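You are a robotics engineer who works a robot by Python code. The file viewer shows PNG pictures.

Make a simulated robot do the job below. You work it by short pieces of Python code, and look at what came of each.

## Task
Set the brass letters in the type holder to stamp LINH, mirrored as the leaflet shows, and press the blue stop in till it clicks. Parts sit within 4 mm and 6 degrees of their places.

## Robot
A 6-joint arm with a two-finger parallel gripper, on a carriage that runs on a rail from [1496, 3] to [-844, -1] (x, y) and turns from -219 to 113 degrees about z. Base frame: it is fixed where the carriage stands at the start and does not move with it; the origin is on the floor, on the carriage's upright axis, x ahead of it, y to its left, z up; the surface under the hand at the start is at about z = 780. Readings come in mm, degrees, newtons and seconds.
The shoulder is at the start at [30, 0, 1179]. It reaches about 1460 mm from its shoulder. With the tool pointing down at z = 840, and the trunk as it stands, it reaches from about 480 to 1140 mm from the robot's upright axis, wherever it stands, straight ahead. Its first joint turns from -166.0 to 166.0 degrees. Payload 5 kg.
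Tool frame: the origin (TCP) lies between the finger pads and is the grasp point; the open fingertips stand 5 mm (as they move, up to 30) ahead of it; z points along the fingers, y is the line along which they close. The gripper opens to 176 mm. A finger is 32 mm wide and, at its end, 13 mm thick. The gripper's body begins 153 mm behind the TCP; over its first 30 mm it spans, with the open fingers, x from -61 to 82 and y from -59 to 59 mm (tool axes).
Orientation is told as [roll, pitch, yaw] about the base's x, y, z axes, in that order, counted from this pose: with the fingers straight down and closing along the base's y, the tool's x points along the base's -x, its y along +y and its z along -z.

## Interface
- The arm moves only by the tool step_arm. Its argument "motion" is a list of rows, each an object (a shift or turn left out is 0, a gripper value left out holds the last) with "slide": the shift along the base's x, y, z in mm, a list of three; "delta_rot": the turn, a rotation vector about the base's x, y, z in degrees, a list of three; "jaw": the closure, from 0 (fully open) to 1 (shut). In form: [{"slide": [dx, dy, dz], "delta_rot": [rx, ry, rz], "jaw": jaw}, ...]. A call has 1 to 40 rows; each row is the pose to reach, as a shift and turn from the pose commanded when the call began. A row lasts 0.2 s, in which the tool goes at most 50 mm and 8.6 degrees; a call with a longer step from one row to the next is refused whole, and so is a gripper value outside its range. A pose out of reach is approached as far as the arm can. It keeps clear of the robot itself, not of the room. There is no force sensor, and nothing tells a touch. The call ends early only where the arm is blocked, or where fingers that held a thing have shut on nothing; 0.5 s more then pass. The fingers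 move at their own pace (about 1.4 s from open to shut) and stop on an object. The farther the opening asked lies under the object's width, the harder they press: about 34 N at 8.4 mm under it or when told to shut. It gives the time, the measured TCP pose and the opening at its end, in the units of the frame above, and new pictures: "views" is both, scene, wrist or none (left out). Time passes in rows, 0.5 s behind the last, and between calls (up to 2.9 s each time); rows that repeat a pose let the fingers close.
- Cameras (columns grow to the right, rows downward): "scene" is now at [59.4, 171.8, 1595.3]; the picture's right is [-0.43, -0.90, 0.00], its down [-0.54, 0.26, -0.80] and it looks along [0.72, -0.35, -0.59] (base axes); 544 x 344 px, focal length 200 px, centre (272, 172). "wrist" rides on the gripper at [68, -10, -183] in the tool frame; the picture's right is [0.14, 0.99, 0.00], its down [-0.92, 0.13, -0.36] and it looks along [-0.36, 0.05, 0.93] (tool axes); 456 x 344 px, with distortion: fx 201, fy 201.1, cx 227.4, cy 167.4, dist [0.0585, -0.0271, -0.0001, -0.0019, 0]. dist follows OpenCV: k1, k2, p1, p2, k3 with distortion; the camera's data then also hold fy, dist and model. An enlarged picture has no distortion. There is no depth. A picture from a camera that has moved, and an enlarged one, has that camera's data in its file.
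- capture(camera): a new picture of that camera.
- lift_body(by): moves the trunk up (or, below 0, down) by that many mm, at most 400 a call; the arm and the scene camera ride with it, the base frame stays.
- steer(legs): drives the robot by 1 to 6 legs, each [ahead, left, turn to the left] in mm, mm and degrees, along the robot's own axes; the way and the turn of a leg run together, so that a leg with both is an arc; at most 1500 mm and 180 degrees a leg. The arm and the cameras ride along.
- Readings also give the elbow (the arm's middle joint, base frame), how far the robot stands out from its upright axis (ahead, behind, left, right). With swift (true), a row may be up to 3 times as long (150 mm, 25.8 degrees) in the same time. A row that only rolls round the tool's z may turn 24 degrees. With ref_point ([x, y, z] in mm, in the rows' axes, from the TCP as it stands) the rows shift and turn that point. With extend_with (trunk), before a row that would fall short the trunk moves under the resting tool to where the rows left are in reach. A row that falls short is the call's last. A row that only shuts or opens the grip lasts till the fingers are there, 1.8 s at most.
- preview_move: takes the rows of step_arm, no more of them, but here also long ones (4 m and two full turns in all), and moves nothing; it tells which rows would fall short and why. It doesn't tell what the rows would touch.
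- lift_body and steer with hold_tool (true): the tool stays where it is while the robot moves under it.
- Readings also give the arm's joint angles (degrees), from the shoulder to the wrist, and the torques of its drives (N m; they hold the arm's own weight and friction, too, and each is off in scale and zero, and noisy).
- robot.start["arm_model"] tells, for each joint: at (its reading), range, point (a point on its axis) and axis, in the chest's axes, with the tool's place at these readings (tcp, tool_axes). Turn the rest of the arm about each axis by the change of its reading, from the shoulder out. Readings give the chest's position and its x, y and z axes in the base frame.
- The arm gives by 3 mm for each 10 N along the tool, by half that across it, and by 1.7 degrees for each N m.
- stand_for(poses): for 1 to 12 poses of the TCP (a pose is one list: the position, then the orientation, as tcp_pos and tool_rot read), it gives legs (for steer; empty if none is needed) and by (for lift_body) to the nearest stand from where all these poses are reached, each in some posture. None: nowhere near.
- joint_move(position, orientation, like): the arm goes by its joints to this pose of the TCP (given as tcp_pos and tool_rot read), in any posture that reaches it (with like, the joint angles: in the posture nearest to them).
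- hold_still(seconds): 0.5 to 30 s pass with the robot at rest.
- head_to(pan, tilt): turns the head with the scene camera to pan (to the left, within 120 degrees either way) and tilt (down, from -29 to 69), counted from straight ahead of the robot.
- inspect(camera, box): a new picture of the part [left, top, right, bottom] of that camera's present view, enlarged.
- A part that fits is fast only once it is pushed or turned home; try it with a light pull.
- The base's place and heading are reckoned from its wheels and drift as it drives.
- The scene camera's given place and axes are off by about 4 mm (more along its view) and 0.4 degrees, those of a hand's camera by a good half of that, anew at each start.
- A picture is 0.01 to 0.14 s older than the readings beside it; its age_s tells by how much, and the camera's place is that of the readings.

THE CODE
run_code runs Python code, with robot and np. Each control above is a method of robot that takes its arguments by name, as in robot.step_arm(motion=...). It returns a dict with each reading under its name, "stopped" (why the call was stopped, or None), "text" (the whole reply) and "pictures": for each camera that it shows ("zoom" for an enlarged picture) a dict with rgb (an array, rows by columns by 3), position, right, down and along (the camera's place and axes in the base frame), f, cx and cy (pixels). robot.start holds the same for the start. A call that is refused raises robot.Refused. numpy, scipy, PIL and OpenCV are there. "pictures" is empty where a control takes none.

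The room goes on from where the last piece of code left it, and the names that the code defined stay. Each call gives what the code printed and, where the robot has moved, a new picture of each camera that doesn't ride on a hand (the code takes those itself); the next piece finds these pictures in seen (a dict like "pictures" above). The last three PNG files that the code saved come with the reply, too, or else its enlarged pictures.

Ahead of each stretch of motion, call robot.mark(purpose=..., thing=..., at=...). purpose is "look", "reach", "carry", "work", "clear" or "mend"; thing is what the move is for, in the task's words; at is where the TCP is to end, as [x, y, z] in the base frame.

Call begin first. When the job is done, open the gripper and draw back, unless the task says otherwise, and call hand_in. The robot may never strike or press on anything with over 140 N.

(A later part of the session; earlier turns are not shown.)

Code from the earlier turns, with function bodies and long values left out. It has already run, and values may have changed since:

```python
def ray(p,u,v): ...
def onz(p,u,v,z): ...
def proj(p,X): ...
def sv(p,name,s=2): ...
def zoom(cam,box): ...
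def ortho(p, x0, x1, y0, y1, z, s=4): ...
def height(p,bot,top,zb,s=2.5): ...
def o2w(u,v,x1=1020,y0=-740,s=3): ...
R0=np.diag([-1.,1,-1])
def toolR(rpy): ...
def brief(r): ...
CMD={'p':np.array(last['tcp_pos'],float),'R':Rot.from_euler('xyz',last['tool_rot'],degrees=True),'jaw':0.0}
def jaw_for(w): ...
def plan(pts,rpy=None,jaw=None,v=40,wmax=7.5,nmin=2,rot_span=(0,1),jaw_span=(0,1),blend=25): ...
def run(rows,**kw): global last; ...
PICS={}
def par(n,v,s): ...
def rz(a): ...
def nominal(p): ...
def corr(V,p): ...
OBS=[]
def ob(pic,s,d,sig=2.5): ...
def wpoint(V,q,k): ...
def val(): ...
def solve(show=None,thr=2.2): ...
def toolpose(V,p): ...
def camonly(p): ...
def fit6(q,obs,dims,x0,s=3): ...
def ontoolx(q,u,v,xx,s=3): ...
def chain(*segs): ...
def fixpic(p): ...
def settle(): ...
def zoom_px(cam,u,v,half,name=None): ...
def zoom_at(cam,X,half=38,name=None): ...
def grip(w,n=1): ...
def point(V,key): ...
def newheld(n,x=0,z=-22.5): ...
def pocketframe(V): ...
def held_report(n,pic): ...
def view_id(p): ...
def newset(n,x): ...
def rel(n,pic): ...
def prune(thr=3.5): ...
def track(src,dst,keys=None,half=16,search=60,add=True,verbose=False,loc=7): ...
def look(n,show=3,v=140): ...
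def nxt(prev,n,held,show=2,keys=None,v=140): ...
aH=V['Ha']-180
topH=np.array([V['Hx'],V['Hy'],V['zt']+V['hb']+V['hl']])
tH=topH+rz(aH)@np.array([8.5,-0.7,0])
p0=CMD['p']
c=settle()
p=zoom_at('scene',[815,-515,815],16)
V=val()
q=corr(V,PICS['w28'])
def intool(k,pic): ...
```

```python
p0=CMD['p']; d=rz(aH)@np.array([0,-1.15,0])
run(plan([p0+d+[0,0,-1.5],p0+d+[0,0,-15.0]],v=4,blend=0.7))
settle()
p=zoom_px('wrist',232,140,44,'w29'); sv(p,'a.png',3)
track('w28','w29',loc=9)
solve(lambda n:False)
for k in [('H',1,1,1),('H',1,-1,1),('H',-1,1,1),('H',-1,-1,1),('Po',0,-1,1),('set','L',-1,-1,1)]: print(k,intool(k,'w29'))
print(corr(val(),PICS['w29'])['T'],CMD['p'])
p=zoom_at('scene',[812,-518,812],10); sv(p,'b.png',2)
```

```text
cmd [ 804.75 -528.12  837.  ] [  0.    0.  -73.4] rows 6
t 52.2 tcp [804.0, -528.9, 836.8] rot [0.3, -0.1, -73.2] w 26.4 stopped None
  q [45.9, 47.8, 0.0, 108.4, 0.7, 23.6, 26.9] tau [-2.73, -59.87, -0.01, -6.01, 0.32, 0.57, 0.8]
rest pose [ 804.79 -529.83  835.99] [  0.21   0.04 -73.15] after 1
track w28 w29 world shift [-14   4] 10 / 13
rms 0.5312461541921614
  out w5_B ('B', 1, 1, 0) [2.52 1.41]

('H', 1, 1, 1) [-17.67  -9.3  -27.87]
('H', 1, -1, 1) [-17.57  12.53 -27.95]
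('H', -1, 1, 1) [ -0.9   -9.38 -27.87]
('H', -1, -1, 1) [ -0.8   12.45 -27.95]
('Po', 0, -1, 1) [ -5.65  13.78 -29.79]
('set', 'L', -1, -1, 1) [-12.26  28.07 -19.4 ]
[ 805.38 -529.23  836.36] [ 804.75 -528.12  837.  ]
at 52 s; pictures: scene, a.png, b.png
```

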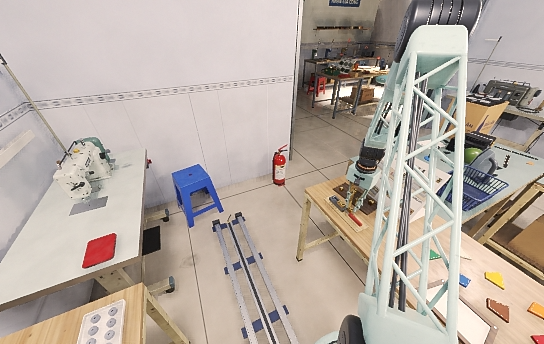

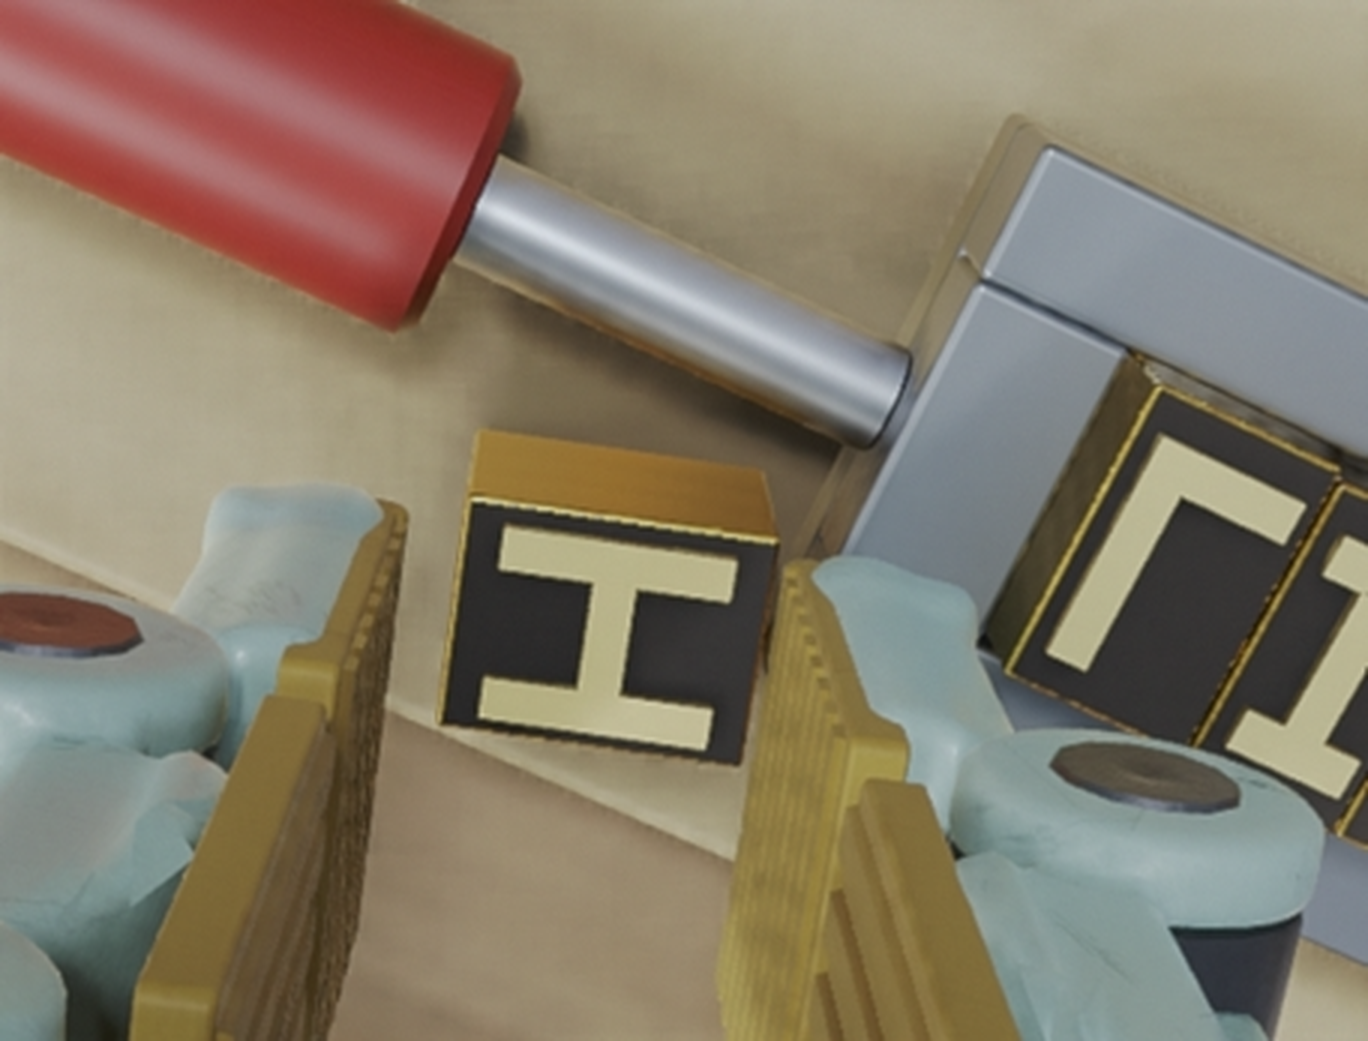

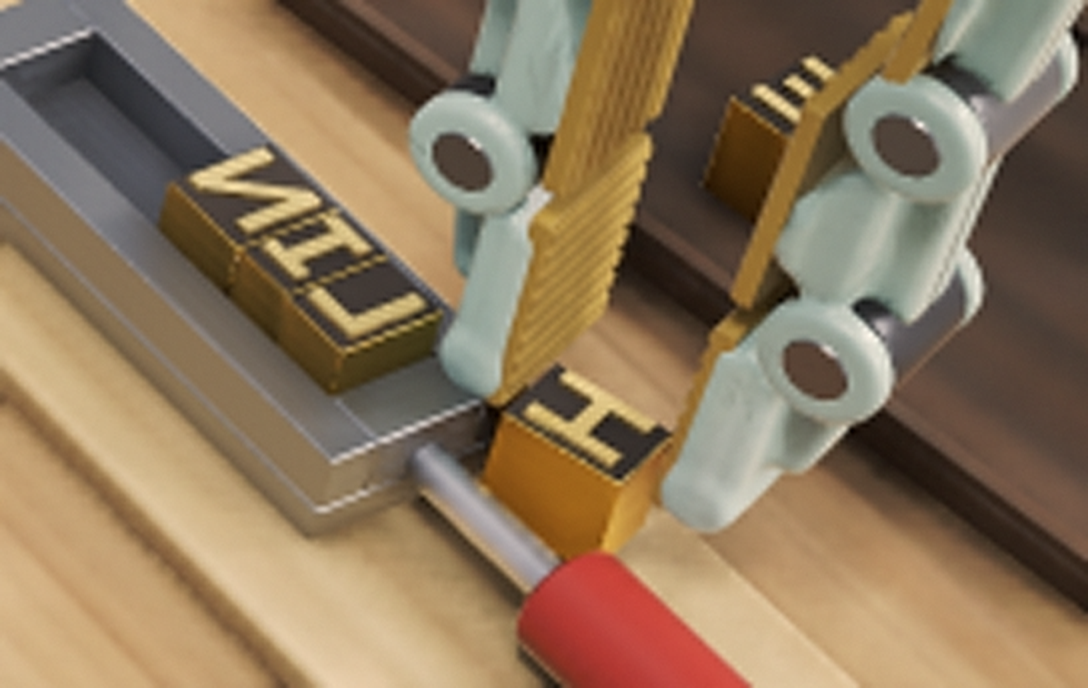

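```python
run([{'slide':[0,0,-0.9]},{'slide':[0,0,-0.9],'jaw':jaw_for(16)}])
settle()
p=zoom_px('wrist',222,140,44,'w30'); sv(p,'a.png',3)
track('w29','w30',loc=9,keys=lambda k:k[0]!='H')
solve(lambda n:False)
for k in [('Po',0,-1,1),('set','L',-1,-1,1)]: print(k,intool(k,'w30'))
print(corr(val(),PICS['w30'])['T'],CMD['p'])
p=zoom_at('scene',[812,-518,812],10); sv(p,'b.png',2)
```

```text
cmd [ 804.75 -528.12  836.1 ] [  0.    0.  -73.4] rows 2
t 52.8 tcp [805.4, -528.5, 838.3] rot [0.3, 0.0, -73.2] w 16.3 stopped None
  q [46.0, 47.8, 0.0, 108.4, 0.8, 23.8, 26.8] tau [-3.64, -57.24, 0.33, -5.12, 0.22, 0.62, 0.82]
rest pose [ 804.34 -530.24  837.5 ] [  0.16   0.02 -73.16] after 1
track w29 w30 world shift [-21   9] 3 / 4
rms 0.5316310620425435
  out w5_B ('B', 1, 1, 0) [2.52 1.4 ]

('Po', 0, -1, 1) [ -5.58  13.84 -30.85]
('set', 'L', -1, -1, 1) [-12.2   28.12 -20.45]
[ 805.16 -529.23  837.58] [ 804.75 -528.12  836.1 ]
at 53 s; pictures: scene, a.png, b.png
```

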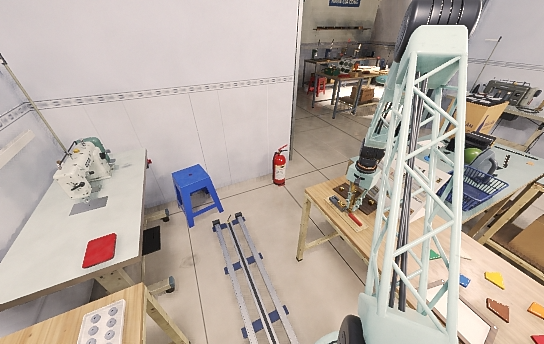

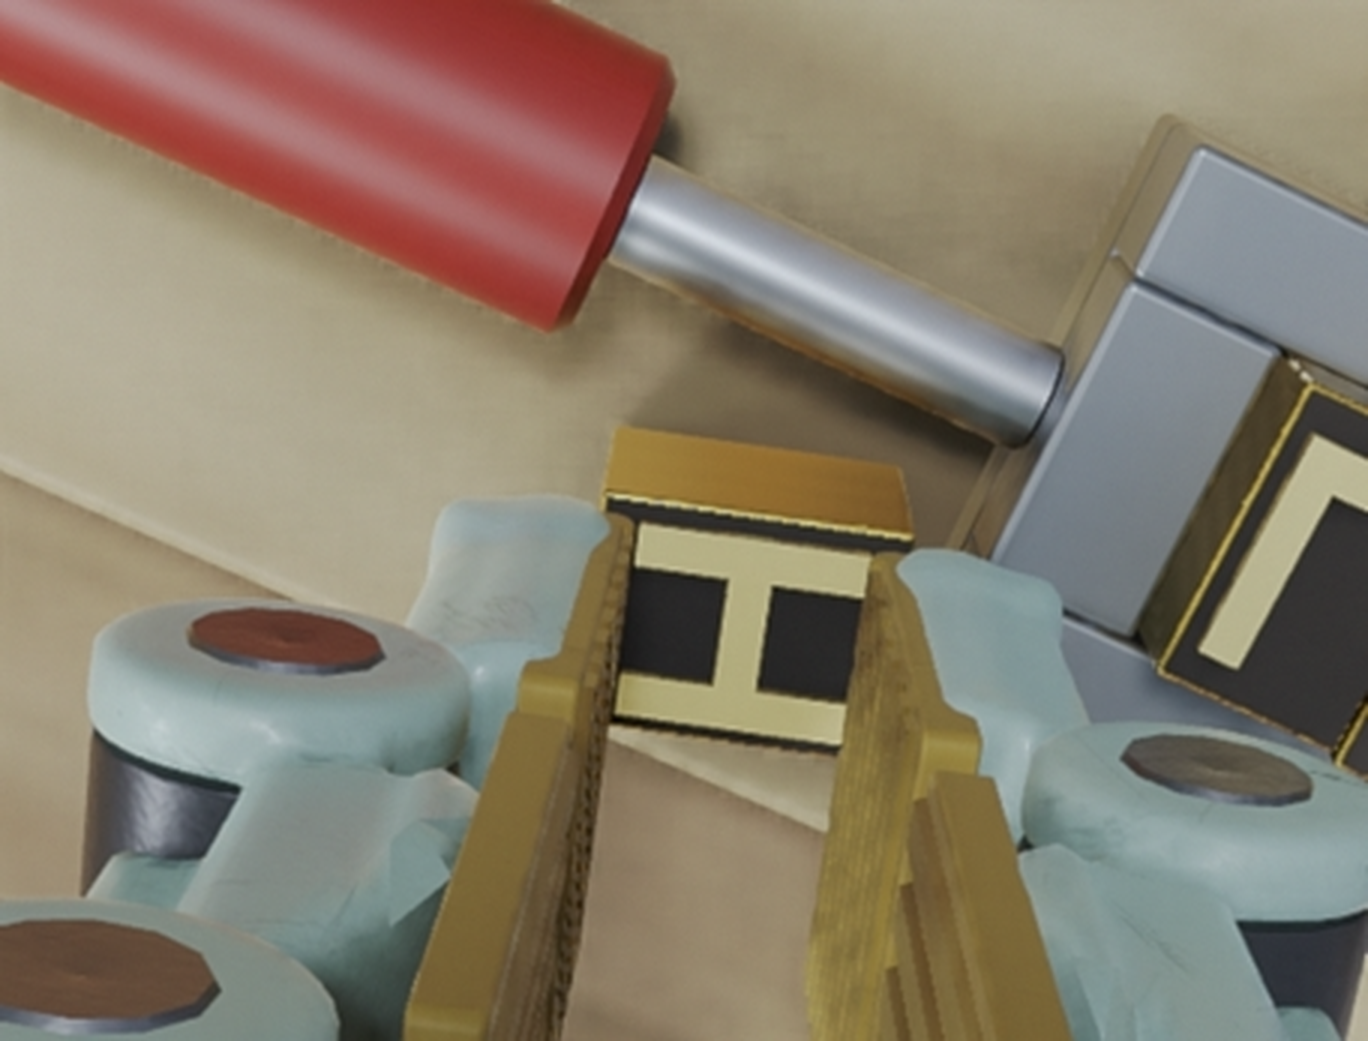

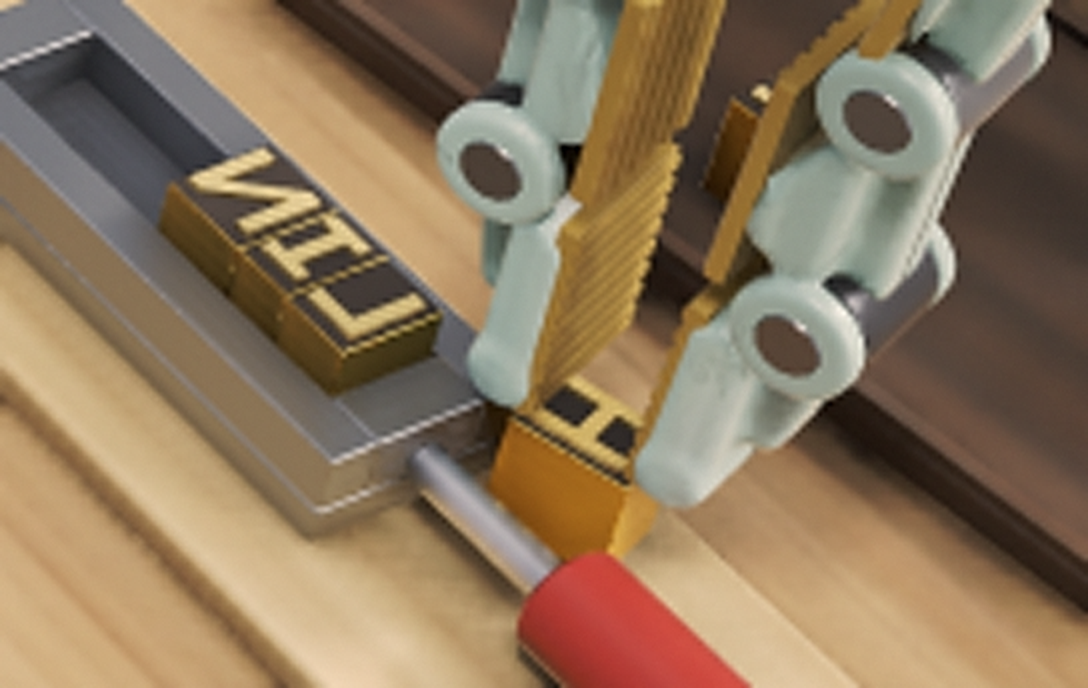

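```python
dl_=rz(aH)@np.array([0,-1,0])
robot.mark(purpose='mend',thing='brass letter H',at=list(CMD['p']+dl_*15.5))
run(plan([CMD['p']+dl_*5],v=2.6))
settle()
p=zoom_px('wrist',222,140,44,'w31'); sv(p,'a.png',2)
p=zoom_at('scene',[805,-520,812],10); sv(p,'b.png',1.5)
```

```text
cmd [ 799.96 -529.55  836.1 ] [  0.    0.  -73.4] rows 2
t 53.5 tcp [801.1, -531.6, 837.0] rot [0.5, 0.0, -73.0] w 16.3 stopped None
  q [46.3, 47.7, 0.0, 108.7, 1.0, 23.5, 26.3] tau [-0.21, -56.71, 0.92, -5.28, 0.16, 0.79, 0.86]
rest pose [ 800.66 -530.85  836.8 ] [  0.38   0.05 -73.17] after 1
at 54 s; pictures: scene, a.png, b.png
```

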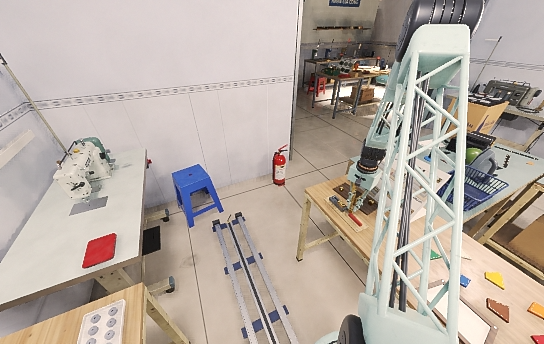

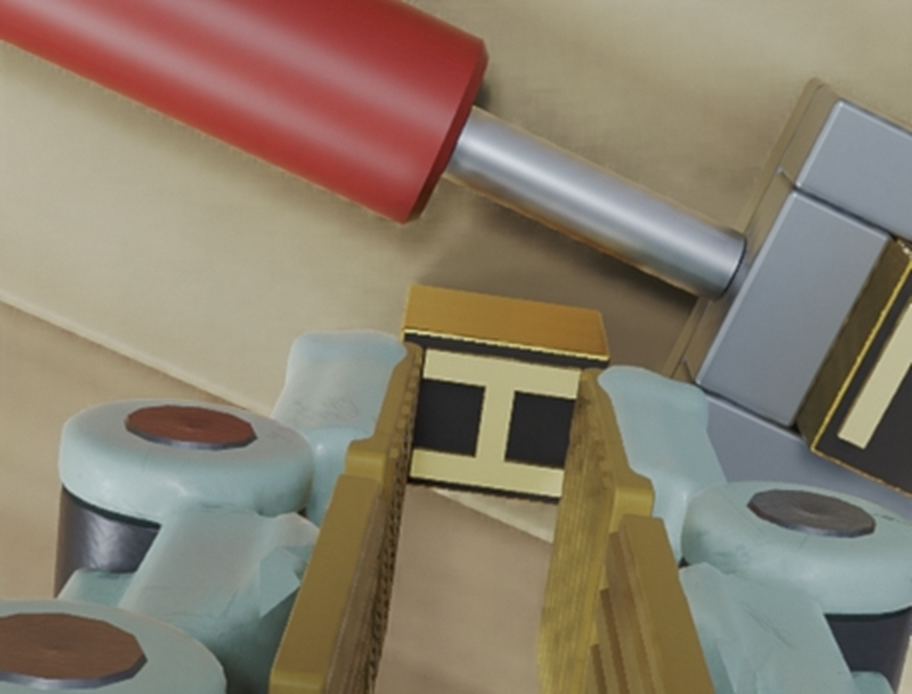

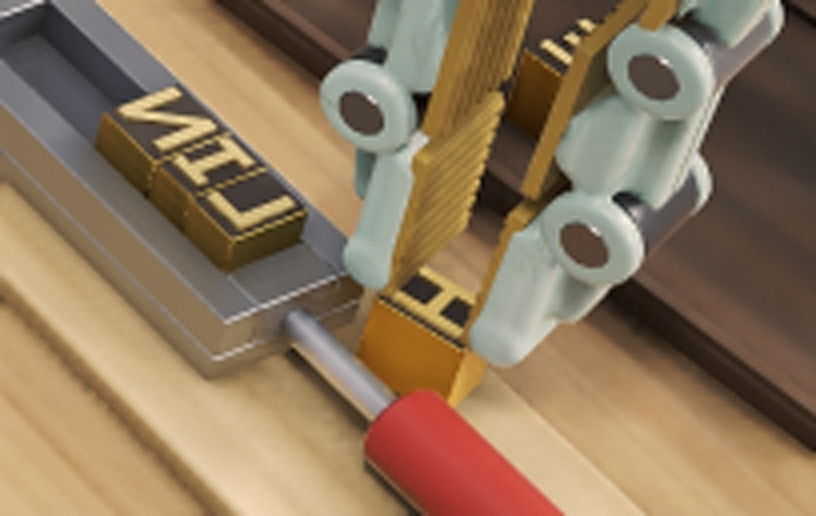

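```python
p1=CMD['p']+np.array([-12.5,-1.2,0])
run(chain(dict(pts=[p1],v=3.5),dict(pts=[p1+[0.7,0.3,3.8]],v=3)))
grip(27.5)
settle()
p=zoom_px('wrist',236,136,44,'w32'); sv(p,'a.png',3)
p=zoom_at('scene',[795,-522,812],11); sv(p,'b.png',1.5)
```

```text
cmd [ 788.16 -530.45  839.9 ] [  0.    0.  -73.4] rows 7
t 55.3 tcp [787.4, -530.2, 839.1] rot [0.2, 0.1, -73.2] w 16.3 stopped None
  q [47.0, 47.2, 0.0, 110.0, 0.7, 22.7, 25.9] tau [-2.83, -60.22, 0.39, -5.8, 0.32, 0.61, 0.92]
cmd [ 788.16 -530.45  839.9 ] [  0.    0.  -73.4] rows 1
t 55.8 tcp [787.4, -530.3, 839.0] rot [0.2, 0.1, -73.2] w 27.4 stopped None
  q [47.0, 47.2, 0.0, 110.0, 0.7, 22.7, 25.9] tau [-2.7, -59.85, 1.15, -8.09, 0.12, 0.48, 0.78]
rest pose [ 787.77 -531.14  837.86] [  0.15  -0.03 -73.25] after 1
at 56 s; pictures: scene, a.png, b.png
```

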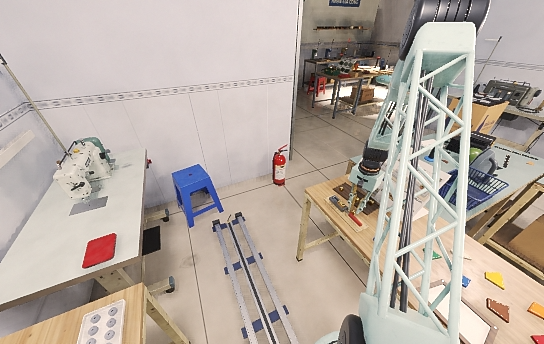

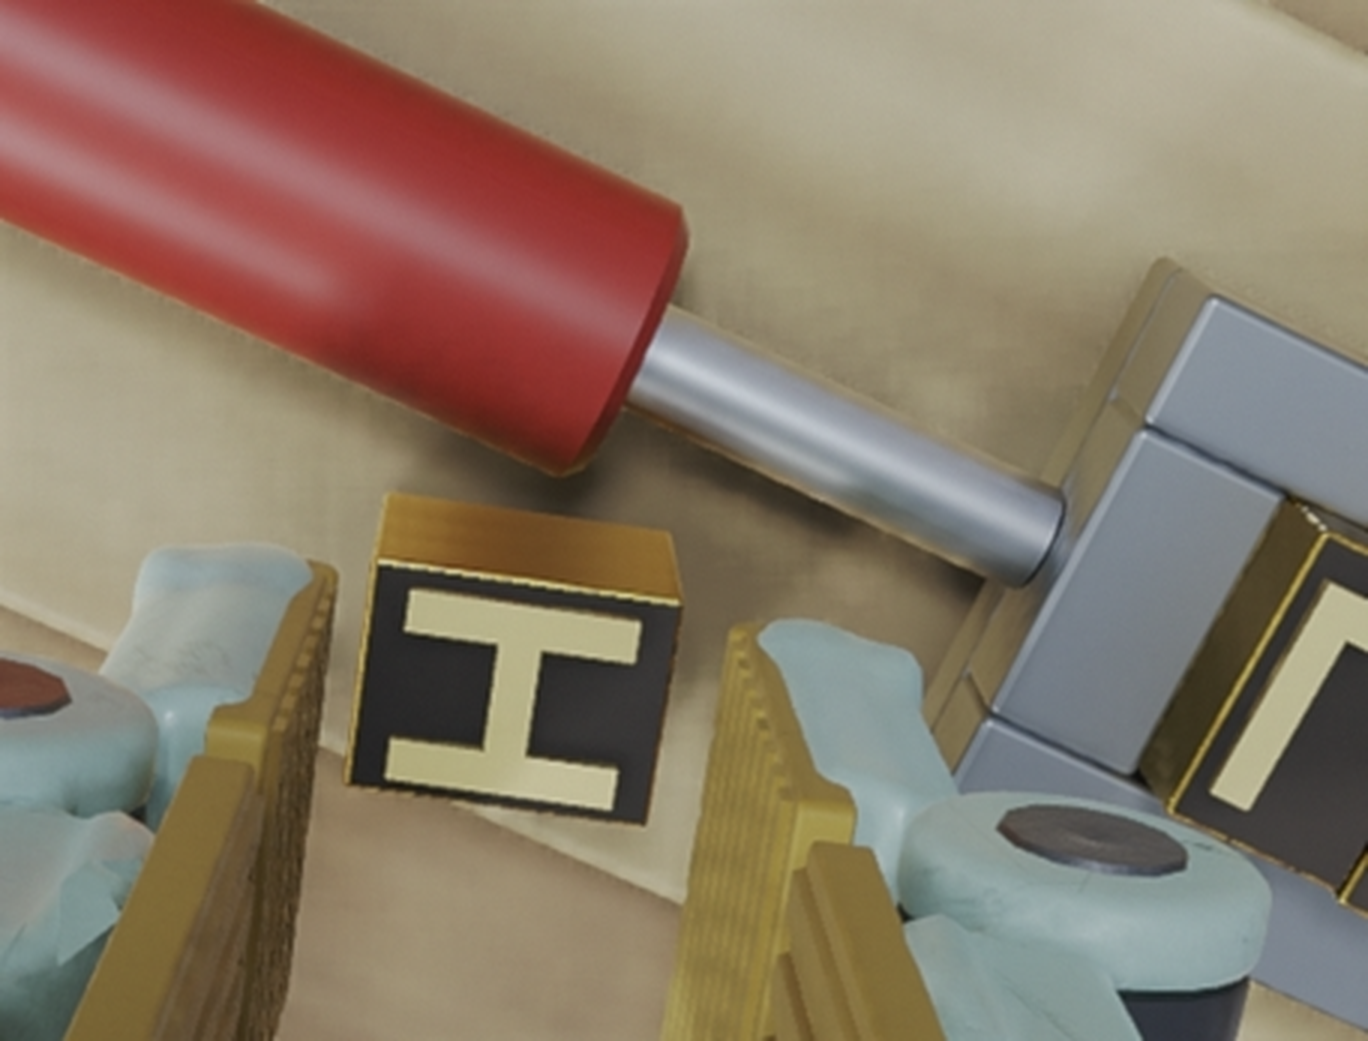

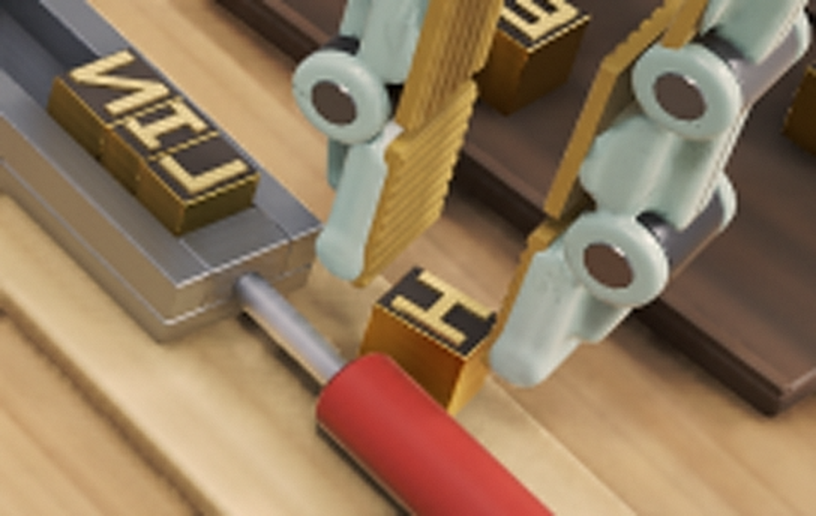

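```python
par('H2x',786,20);par('H2y',-522,20);par('H2a',-73.4,10)
ob('w32',3,{('mv','H2',-1,-1,1):(376,559),('mv','H2',-1,1,1):(684,602),('mv','H2',1,-1,1):(344,783),('mv','H2',1,1,1):(647,827),('mv','H2',-1,-1,0):(387,492),('mv','H2',-1,1,0):(669,532),
 ('Po',0,1,1):(1212,292),('Po',0,1,0):(1162,255),('Ps',0,1):(1144,427),('Ps',0,-1):(988,718),('Pi',0,1,1):(1287,497)})
solve(lambda n:n[:2]=='H2')
top,T=rel('H2','w32')
c_=intool(('Po',0,-1,1),'w32'); print('holder corner',c_)
assert c_[1]>28.5
d=rz(aH).T@(top-T)
robot.mark(purpose='reach',thing='brass letter H',at=list(CMD['p']+[0,0,d[2]+22.5]))
run(plan([CMD['p']+[0,0,d[2]+22.5]],v=4))
settle()
p=zoom_px('wrist',222,140,44,'w33'); sv(p,'b.png',1.5)
assert abs(p['tcp'][2]-CMD['p'][2])<2.5
grip(16)
settle()
p=zoom_px('wrist',222,140,44,'w34'); sv(p,'a.png',3)
```

```text
rms 0.5364173544493129
  out w5_B ('B', 1, 1, 0) [2.53 1.4 ]
H2x 785.09(0.24); H2y -522.45(0.21); H2a -73.44(0.33)
tool [ 788.13 -530.59  837.86] [  0.15  -0.03 -73.24] cmd [ 788.16 -530.45  839.9 ] top [ 785.09 -522.45  808.67] yaw -73.44208165126864 rel [ -8.67  -0.56 -29.2 ]
holder corner [ -2.01  30.49 -31.13]
cmd [ 788.16 -530.45  833.2 ] [  0.    0.  -73.4] rows 2
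t 56.5 tcp [787.4, -529.8, 831.9] rot [0.2, 0.2, -73.2] w 27.4 stopped None
  q [47.0, 47.7, 0.0, 109.9, 0.7, 22.3, 25.9] tau [-1.03, -60.83, -1.6, -7.19, 0.53, 0.84, 0.99]
rest pose [ 788.81 -530.56  830.86] [  0.29   0.07 -73.13] after 1
cmd [ 788.16 -530.45  833.2 ] [  0.    0.  -73.4] rows 1
t 57.4 tcp [787.4, -529.7, 832.1] rot [0.2, 0.2, -73.2] w 22.0 stopped None
  q [47.0, 47.7, 0.0, 109.9, 0.8, 22.3, 25.8] tau [-1.39, -60.43, -0.09, -6.98, 0.61, 0.65, 0.82]
rest pose [ 788.81 -530.43  831.17] [  0.32   0.07 -73.14] after 1
at 57 s; pictures: scene, b.png, a.png
```

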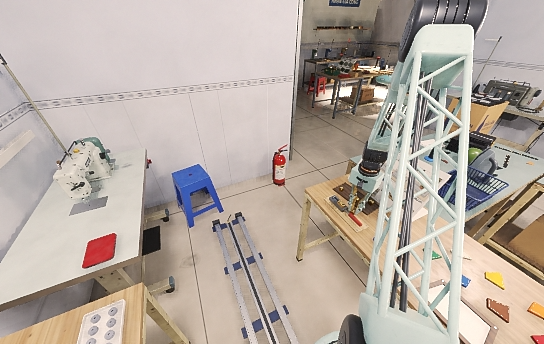

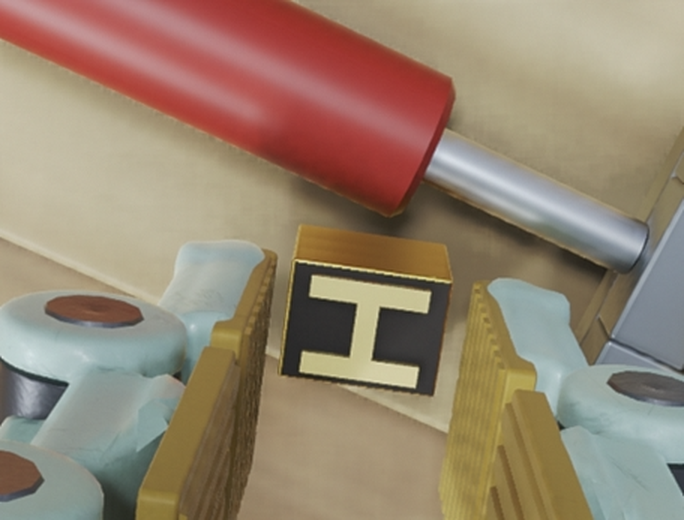

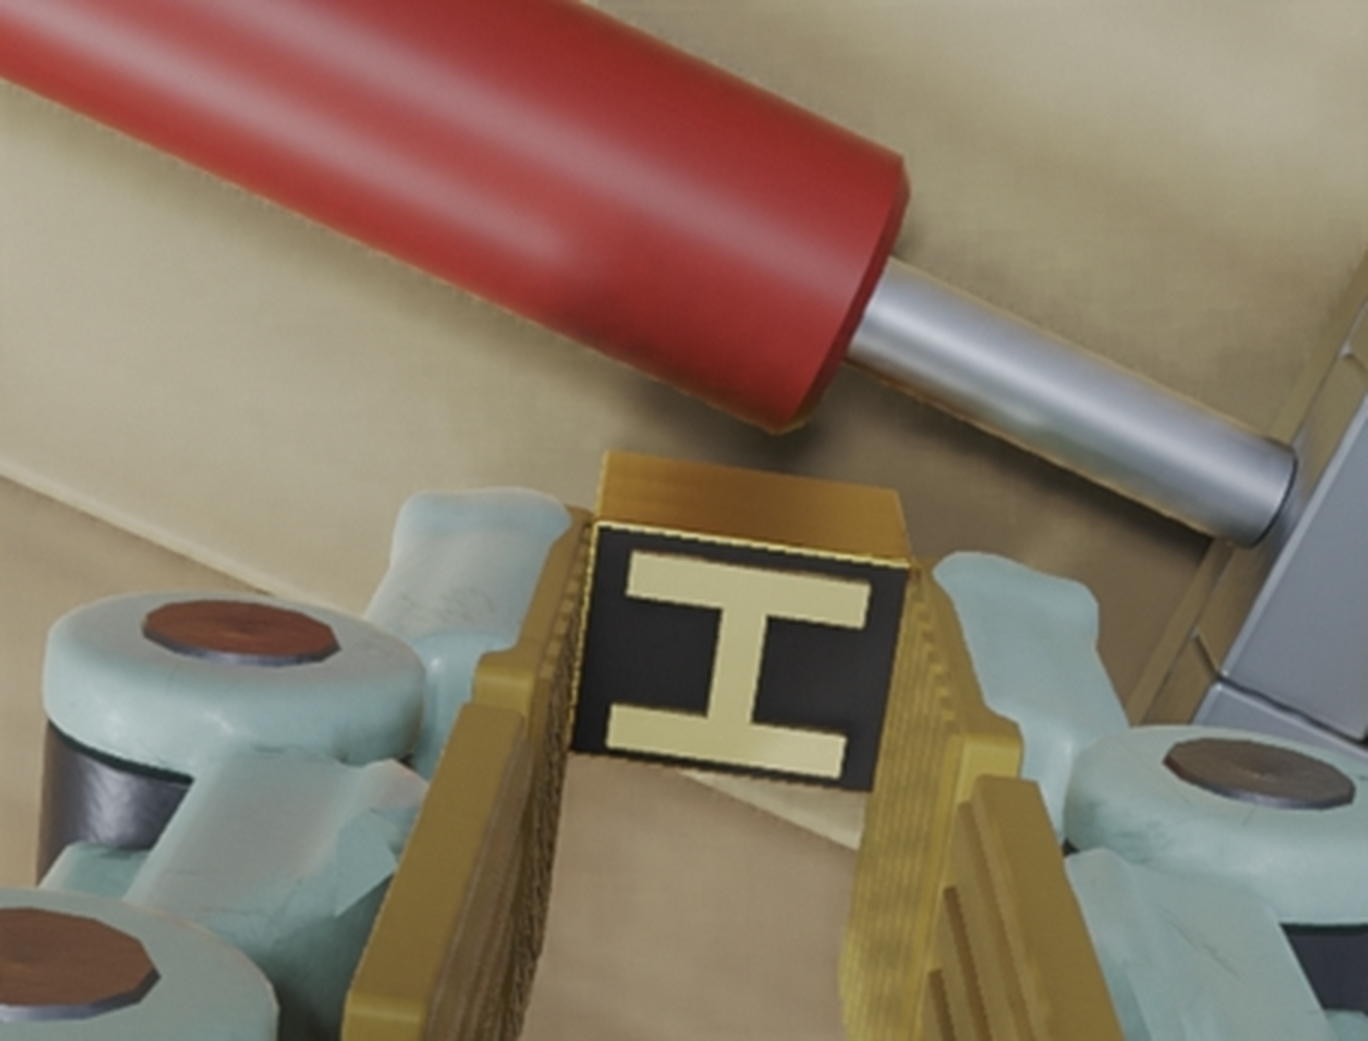

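```python
newheld('H',-8.6,-22.6)
ob('w34',3,{('held','H',-1,-1,0):(607,450),('held','H',-1,1,0):(897,491),('held','H',-1,-1,1):(594,521),('held','H',-1,1,1):(910,565),('held','H',1,-1,1):(567,751),('held','H',1,1,1):(873,794)})
V=val()
tgt=np.array([V['Px']+65.0,V['Py']+0.75,853.6])
robot.mark(purpose='carry',thing='brass letter H',at=[890,-498.3,839.5])
p0=CMD['p']
run(chain(dict(pts=[p0+[0,0,53],tgt+[0,0,32],tgt+[0,0,12]],rpy=[0,0,0.2],v=30,wmax=8.3,rot_span=(0.17,0.92),blend=18),dict(pts=[tgt],v=7)))
def look(n,show=3,v=140,vb=176):
    settle()
    p=zoom_px('wrist',226,v,44,n); sv(p,'a.png',show)
    p=zoom_px('wrist',220,vb,38,n+'b')
look('w35',3,118,170)
sv(PICS['w35b'],'b.png',3)
track('w23b','w35b',loc=9); track('w27','w35',keys=lambda k:k[0]!='held' and k[1]!='I',loc=9)
solve(lambda n:n[:2] in ('gH','sI','sL','sN'))
held_report('H','w35')
```

```text
cmd [ 893.27 -497.91  853.6 ] [0.  0.  0.2] rows 19
t 61.6 tcp [893.6, -497.7, 852.2] rot [0.0, -0.1, 0.0] w 22.0 stopped None
  q [39.7, 48.8, 0.0, 102.0, 0.1, 29.1, -39.5] tau [-2.95, -64.13, 0.74, -7.77, 0.4, 0.9, 0.92]
rest pose [ 894.11 -498.61  851.04] [-0.07 -0.13 -0.08] after 1
track w23b w35b world shift [0 8] 3 / 7
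track w27 w35 world shift [-3 11] 2 / 12
rms 0.53675838101532
  out w5_B ('B', 1, 1, 0) [2.54 1.4 ]
sLx 7.20(0.06); sLy 0.17(0.04); sLz 0.00(0.05); sLa -0.07(0.15); sIx 20.21(0.09); sIy 0.06(0.06); sIz -0.00(0.05); sIa -0.23(0.24); sNx 35.41(0.14); sNy -0.32(0.10); sNz -0.00(0.05); sNa -0.09(0.36); sI2x 20.30(0.12); sI2y -0.36(0.10); sI2z 0.00(0.05); sI2a 0.03(0.40); gHx -8.30(0.27); gHy -0.05(0.11); gHz -23.76(0.78); gHrx -0.13(0.36); gHry 0.32(0.38); gHrz 0.05(0.30)
tool [ 893.64 -498.55  851.06] [-0.07 -0.12 -0.02] cmd [ 893.27 -497.91  853.6 ] pocket top [ 828.25 -498.65  807.08] half width 11.299950260584808
-1 -1 bottom [ 48.7  -11.05  -1.06] top [ 48.77 -10.98  20.26]
-1 1 bottom [48.72 10.78 -1.13] top [48.8  10.85 20.18]
1 -1 bottom [ 65.42 -11.07  -1.11] top [ 65.49 -10.99  20.2 ]
1 1 bottom [65.44 10.76 -1.19] top [65.52 10.83 20.13]
at 62 s; pictures: scene, a.png, b.png
```

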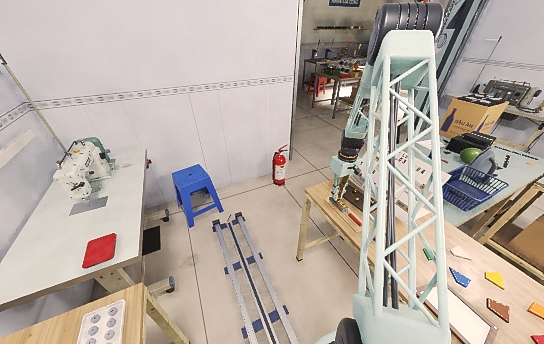

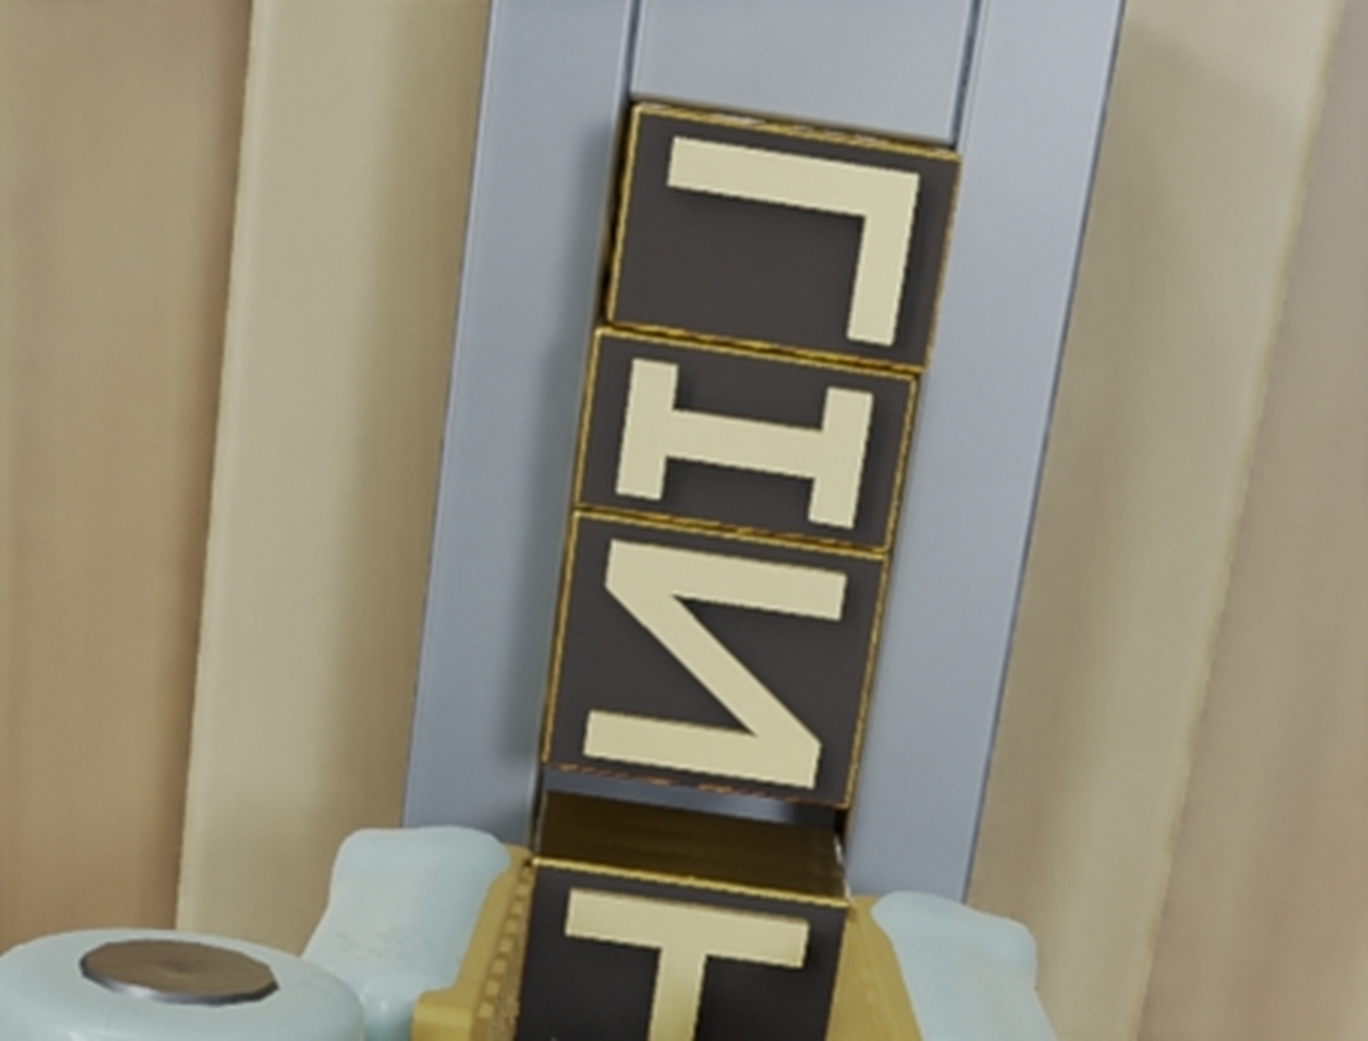

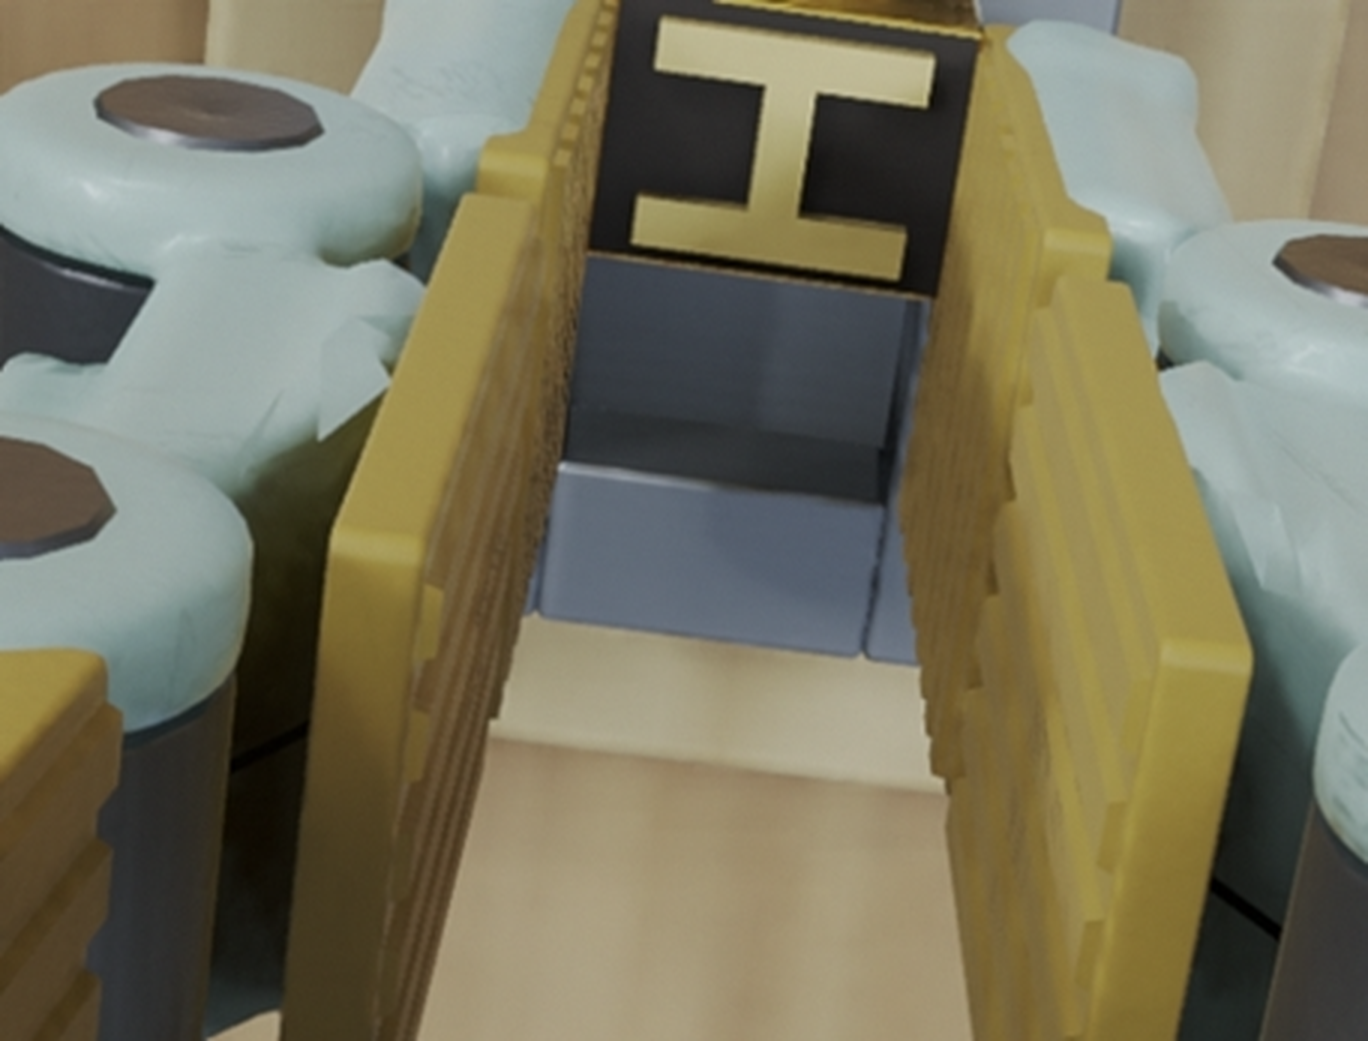

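```python
OBS[:]=[o for o in OBS if o[0] not in('w35','w35b')]
ob('w35',3,{('set','L',-1,-1,1):(635,103),('set','L',-1,1,1):(962,155),('set','L',1,-1,1):(606,322),('set','L',1,1,1):(926,370),
 ('set','I2',-1,-1,1):(596,327),('set','I2',-1,1,1):(916,375),('set','N',-1,-1,1):(573,510),('set','N',-1,1,1):(888,555),('set','N',1,-1,1):(540,765),('set','N',1,1,1):(849,809),
 ('Pi',0,-1,1):(627,95),('Pi',0,1,1):(953,146),
 ('held','H',-1,-1,0):(547,789),('held','H',-1,1,0):(836,830),('held','H',-1,-1,1):(532,858),('held','H',-1,1,1):(849,902)})
ob('w35b',3,{('Ps',1,-1):(537,615),('Ps',1,1):(862,658),('Pi',1,-1,1):(557,463),('Pi',1,1,1):(886,505),('held','H',1,-1,1):(585,252),('held','H',1,1,1):(939,301)})
solve(lambda n:n[:2] in ('gH','sI','sL','sN') or n[0] in 'pw')
held_report('H','w35')
```

```text
rms 0.5305338156329995
  out w5_B ('B', 1, 1, 0) [2.53 1.4 ]
wB 23.16(0.14); pad 0.23(0.13); pw 22.61(0.05); pl 87.11(0.17); ww 9.89(0.04); we 11.48(0.04); pd 10.88(0.10); wL 13.84(0.05); wI 11.77(0.06); wH 16.74(0.06); wN 17.91(0.07); wT 15.73(0.15); wE 14.81(0.12); sLx 7.20(0.06); sLy 0.18(0.04); sLz 0.00(0.05); sLa -0.10(0.14); sIx 20.22(0.09); sIy 0.06(0.06); sIz -0.00(0.05); sIa -0.24(0.24); sNx 35.45(0.11); sNy -0.37(0.07); sNz -0.00(0.05); sNa -0.05(0.25); sI2x 20.35(0.10); sI2y -0.39(0.08); sI2z -0.00(0.05); sI2a 0.00(0.32); gHx -8.26(0.24); gHy -0.04(0.09); gHz -23.96(0.69); gHrx -0.06(0.29); gHry 0.35(0.30); gHrz 0.10(0.23)
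tool [ 893.44 -498.51  851.43] [-0.06 -0.12 -0.05] cmd [ 893.27 -497.91  853.6 ] pocket top [ 828.27 -498.65  807.  ] half width 11.304533957104939
-1 -1 bottom [ 48.5  -10.96  -0.8 ] top [ 48.58 -10.92  20.52]
-1 1 bottom [48.51 10.86 -0.85] top [48.6  10.9  20.47]
1 -1 bottom [ 65.24 -10.97  -0.86] top [ 65.32 -10.93  20.45]
1 1 bottom [65.26 10.84 -0.91] top [65.34 10.89 20.4 ]
at 62 s; pictures: none, as the robot has not moved
```

```python
run(plan([CMD['p']+[0,0.05,-4]],v=2.5))
def nxt(prev,n,held,show=2,keys=None,v=140,vb=176):
    look(n,show,v,vb); track(prev,n,keys=keys); track(prev+'b',n+'b')
    solve(lambda x:x[:2]=='g'+held[0]); held_report(held,n)
nxt('w35','w36','H',keys=lambda k:not(k[0]=='held' and k[-1]==0) and k[:3]!=('set','N',1),v=118,vb=170,show=1.5)
```

```text
cmd [ 893.27 -497.86  849.6 ] [0.  0.  0.2] rows 2
t 62.3 tcp [892.1, -499.0, 849.3] rot [0.0, -0.1, 0.0] w 22.0 stopped None
  q [39.7, 49.0, 0.0, 102.0, 0.1, 28.9, -39.5] tau [-2.17, -64.32, 1.71, -9.68, 0.28, 0.65, 0.9]
rest pose [ 894.17 -498.23  849.53] [-0.1  -0.12  0.06] after 1
track w35 w36 held shift [0 0] 2 / 2
track w35 w36 world shift [ 1 12] 9 / 10
track w35b w36b held shift [0 0] 2 / 2
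track w35b w36b world shift [ 3 15] 4 / 4
rms 0.5265433237706815
  out w5_B ('B', 1, 1, 0) [2.53 1.39]
gHx -8.24(0.23); gHy -0.04(0.09); gHz -24.07(0.65); gHrx -0.03(0.28); gHry 0.32(0.29); gHrz 0.15(0.20)
tool [ 893.51 -498.45  848.89] [-0.1 -0.1  0. ] cmd [ 893.27 -497.86  849.6 ] pocket top [ 828.31 -498.63  806.97] half width 11.312036480098342
-1 -1 bottom [ 48.54 -10.96  -3.43] top [ 48.63 -10.91  17.88]
-1 1 bottom [48.52 10.86 -3.48] top [48.61 10.91 17.83]
1 -1 bottom [ 65.3  -10.95  -3.49] top [ 65.38 -10.9   17.82]
1 1 bottom [65.28 10.88 -3.54] top [65.36 10.92 17.77]
at 62 s; pictures: scene, a.png
```

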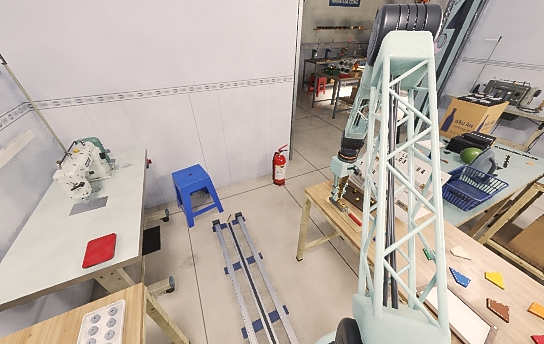

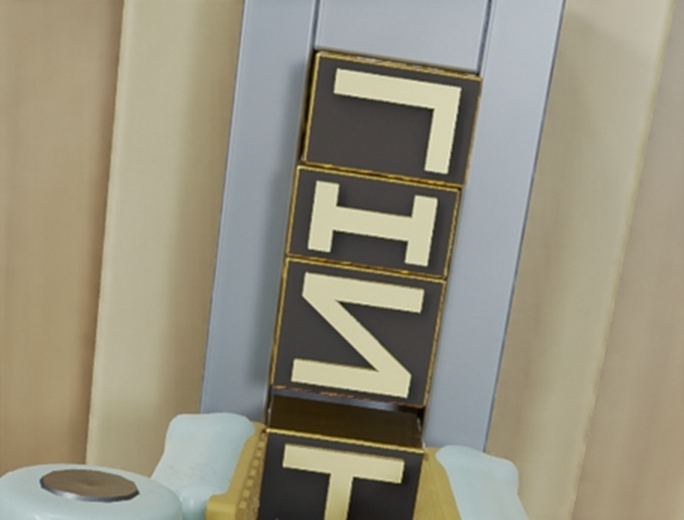

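```python
p0=CMD['p']
run(plan([p0+[-3.7,0,-5.6],p0+[-3.9,0,-7.4]],v=3,blend=1.5))
nxt('w36','w37','H',v=118,vb=170,show=2)
```

```text
cmd [ 889.37 -497.86  842.2 ] [0.  0.  0.2] rows 4
t 63.5 tcp [888.7, -498.9, 841.4] rot [0.0, -0.1, 0.0] w 22.0 stopped None
  q [39.9, 49.4, 0.0, 102.5, 0.1, 28.0, -39.6] tau [-2.21, -63.46, 1.34, -10.37, 0.54, 0.73, 0.87]
rest pose [ 889.55 -498.61  840.65] [-0.08 -0.14 -0.05] after 1
track w36 w37 held shift [-1  0] 1 / 2
track w36 w37 world shift [-4 -6] 9 / 9
track w36b w37b held shift [0 0] 2 / 2
track w36b w37b world shift [-6 -6] 4 / 4
rms 0.5236014776863254
  out w5_B ('B', 1, 1, 0) [2.53 1.4 ]
gHx -8.22(0.22); gHy -0.03(0.09); gHz -24.13(0.63); gHrx -0.03(0.27); gHry 0.32(0.28); gHrz 0.17(0.18)
tool [ 889.82 -498.28  840.92] [-0.06 -0.13 -0.04] cmd [ 889.37 -497.86  842.2 ] pocket top [ 828.31 -498.65  806.95] half width 11.313566840124743
-1 -1 bottom [ 44.9  -10.71 -11.45] top [ 44.97 -10.68   9.87]
-1 1 bottom [ 44.88  11.1  -11.48] top [44.95 11.14  9.83]
1 -1 bottom [ 61.66 -10.7  -11.5 ] top [ 61.73 -10.67   9.82]
1 1 bottom [ 61.65  11.11 -11.53] top [61.72 11.15  9.78]
at 63 s; pictures: scene, a.png
```

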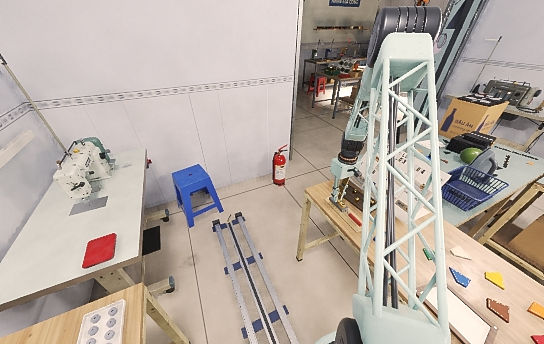

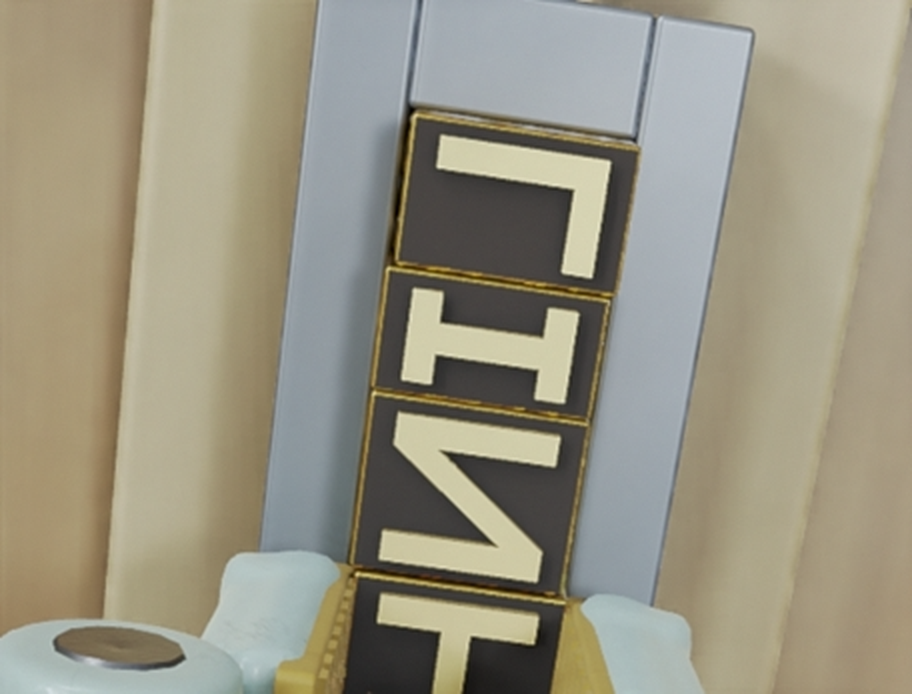

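```python
robot.mark(purpose='clear',thing='brass letter H',at=list(CMD['p']+[0,0,30]))
grip(31)
settle(); p=zoom_px('wrist',226,134,60,'w38'); sv(p,'b.png',3)
V=val(); aB=V['Ba']-180
tB=np.array([V['Bx'],V['By'],V['zt']+V['hB']])+rz(aB)@np.array([4.7,0,0])
robot.mark(purpose='reach',thing='blue stop',at=list(tB+[0,0,23]))
p0=CMD['p']
run(plan([p0+[0,0,42],tB+[-0.5,0.5,75],tB+[-0.5,0.5,44]],rpy=[0,0,aB],jaw=jaw_for(38),v=38,wmax=8.3,rot_span=(0.1,0.9),jaw_span=(0.4,0.41),blend=25))
c=settle()
p=zoom_px('wrist',222,146,38,'w39'); sv(p,'a.png',3)
```

```text
cmd [ 889.37 -497.86  842.2 ] [0.  0.  0.2] rows 1
t 64.0 tcp [888.7, -499.0, 841.4] rot [0.0, -0.1, 0.0] w 31.2 stopped None
  q [39.9, 49.4, 0.0, 102.5, 0.1, 28.1, -39.6] tau [-3.99, -62.34, -0.38, -9.37, 0.21, 0.59, 0.86]
rest pose [ 889.55 -498.69  840.65] [-0.07 -0.14 -0.06] after 1
cmd [ 617.71 -517.13  843.99] [  0.     0.   -80.22] rows 17
t 68.0 tcp [616.1, -519.2, 843.3] rot [0.1, 0.0, -80.2] w 38.4 stopped None
  q [57.7, 42.6, 0.0, 125.2, 0.8, 12.1, 22.0] tau [-2.28, -54.29, 0.05, -4.61, 0.45, 0.95, 0.83]
rest pose [ 615.85 -518.87  842.84] [  0.07  -0.02 -80.18] after 1
at 68 s; pictures: scene, b.png, a.png
```

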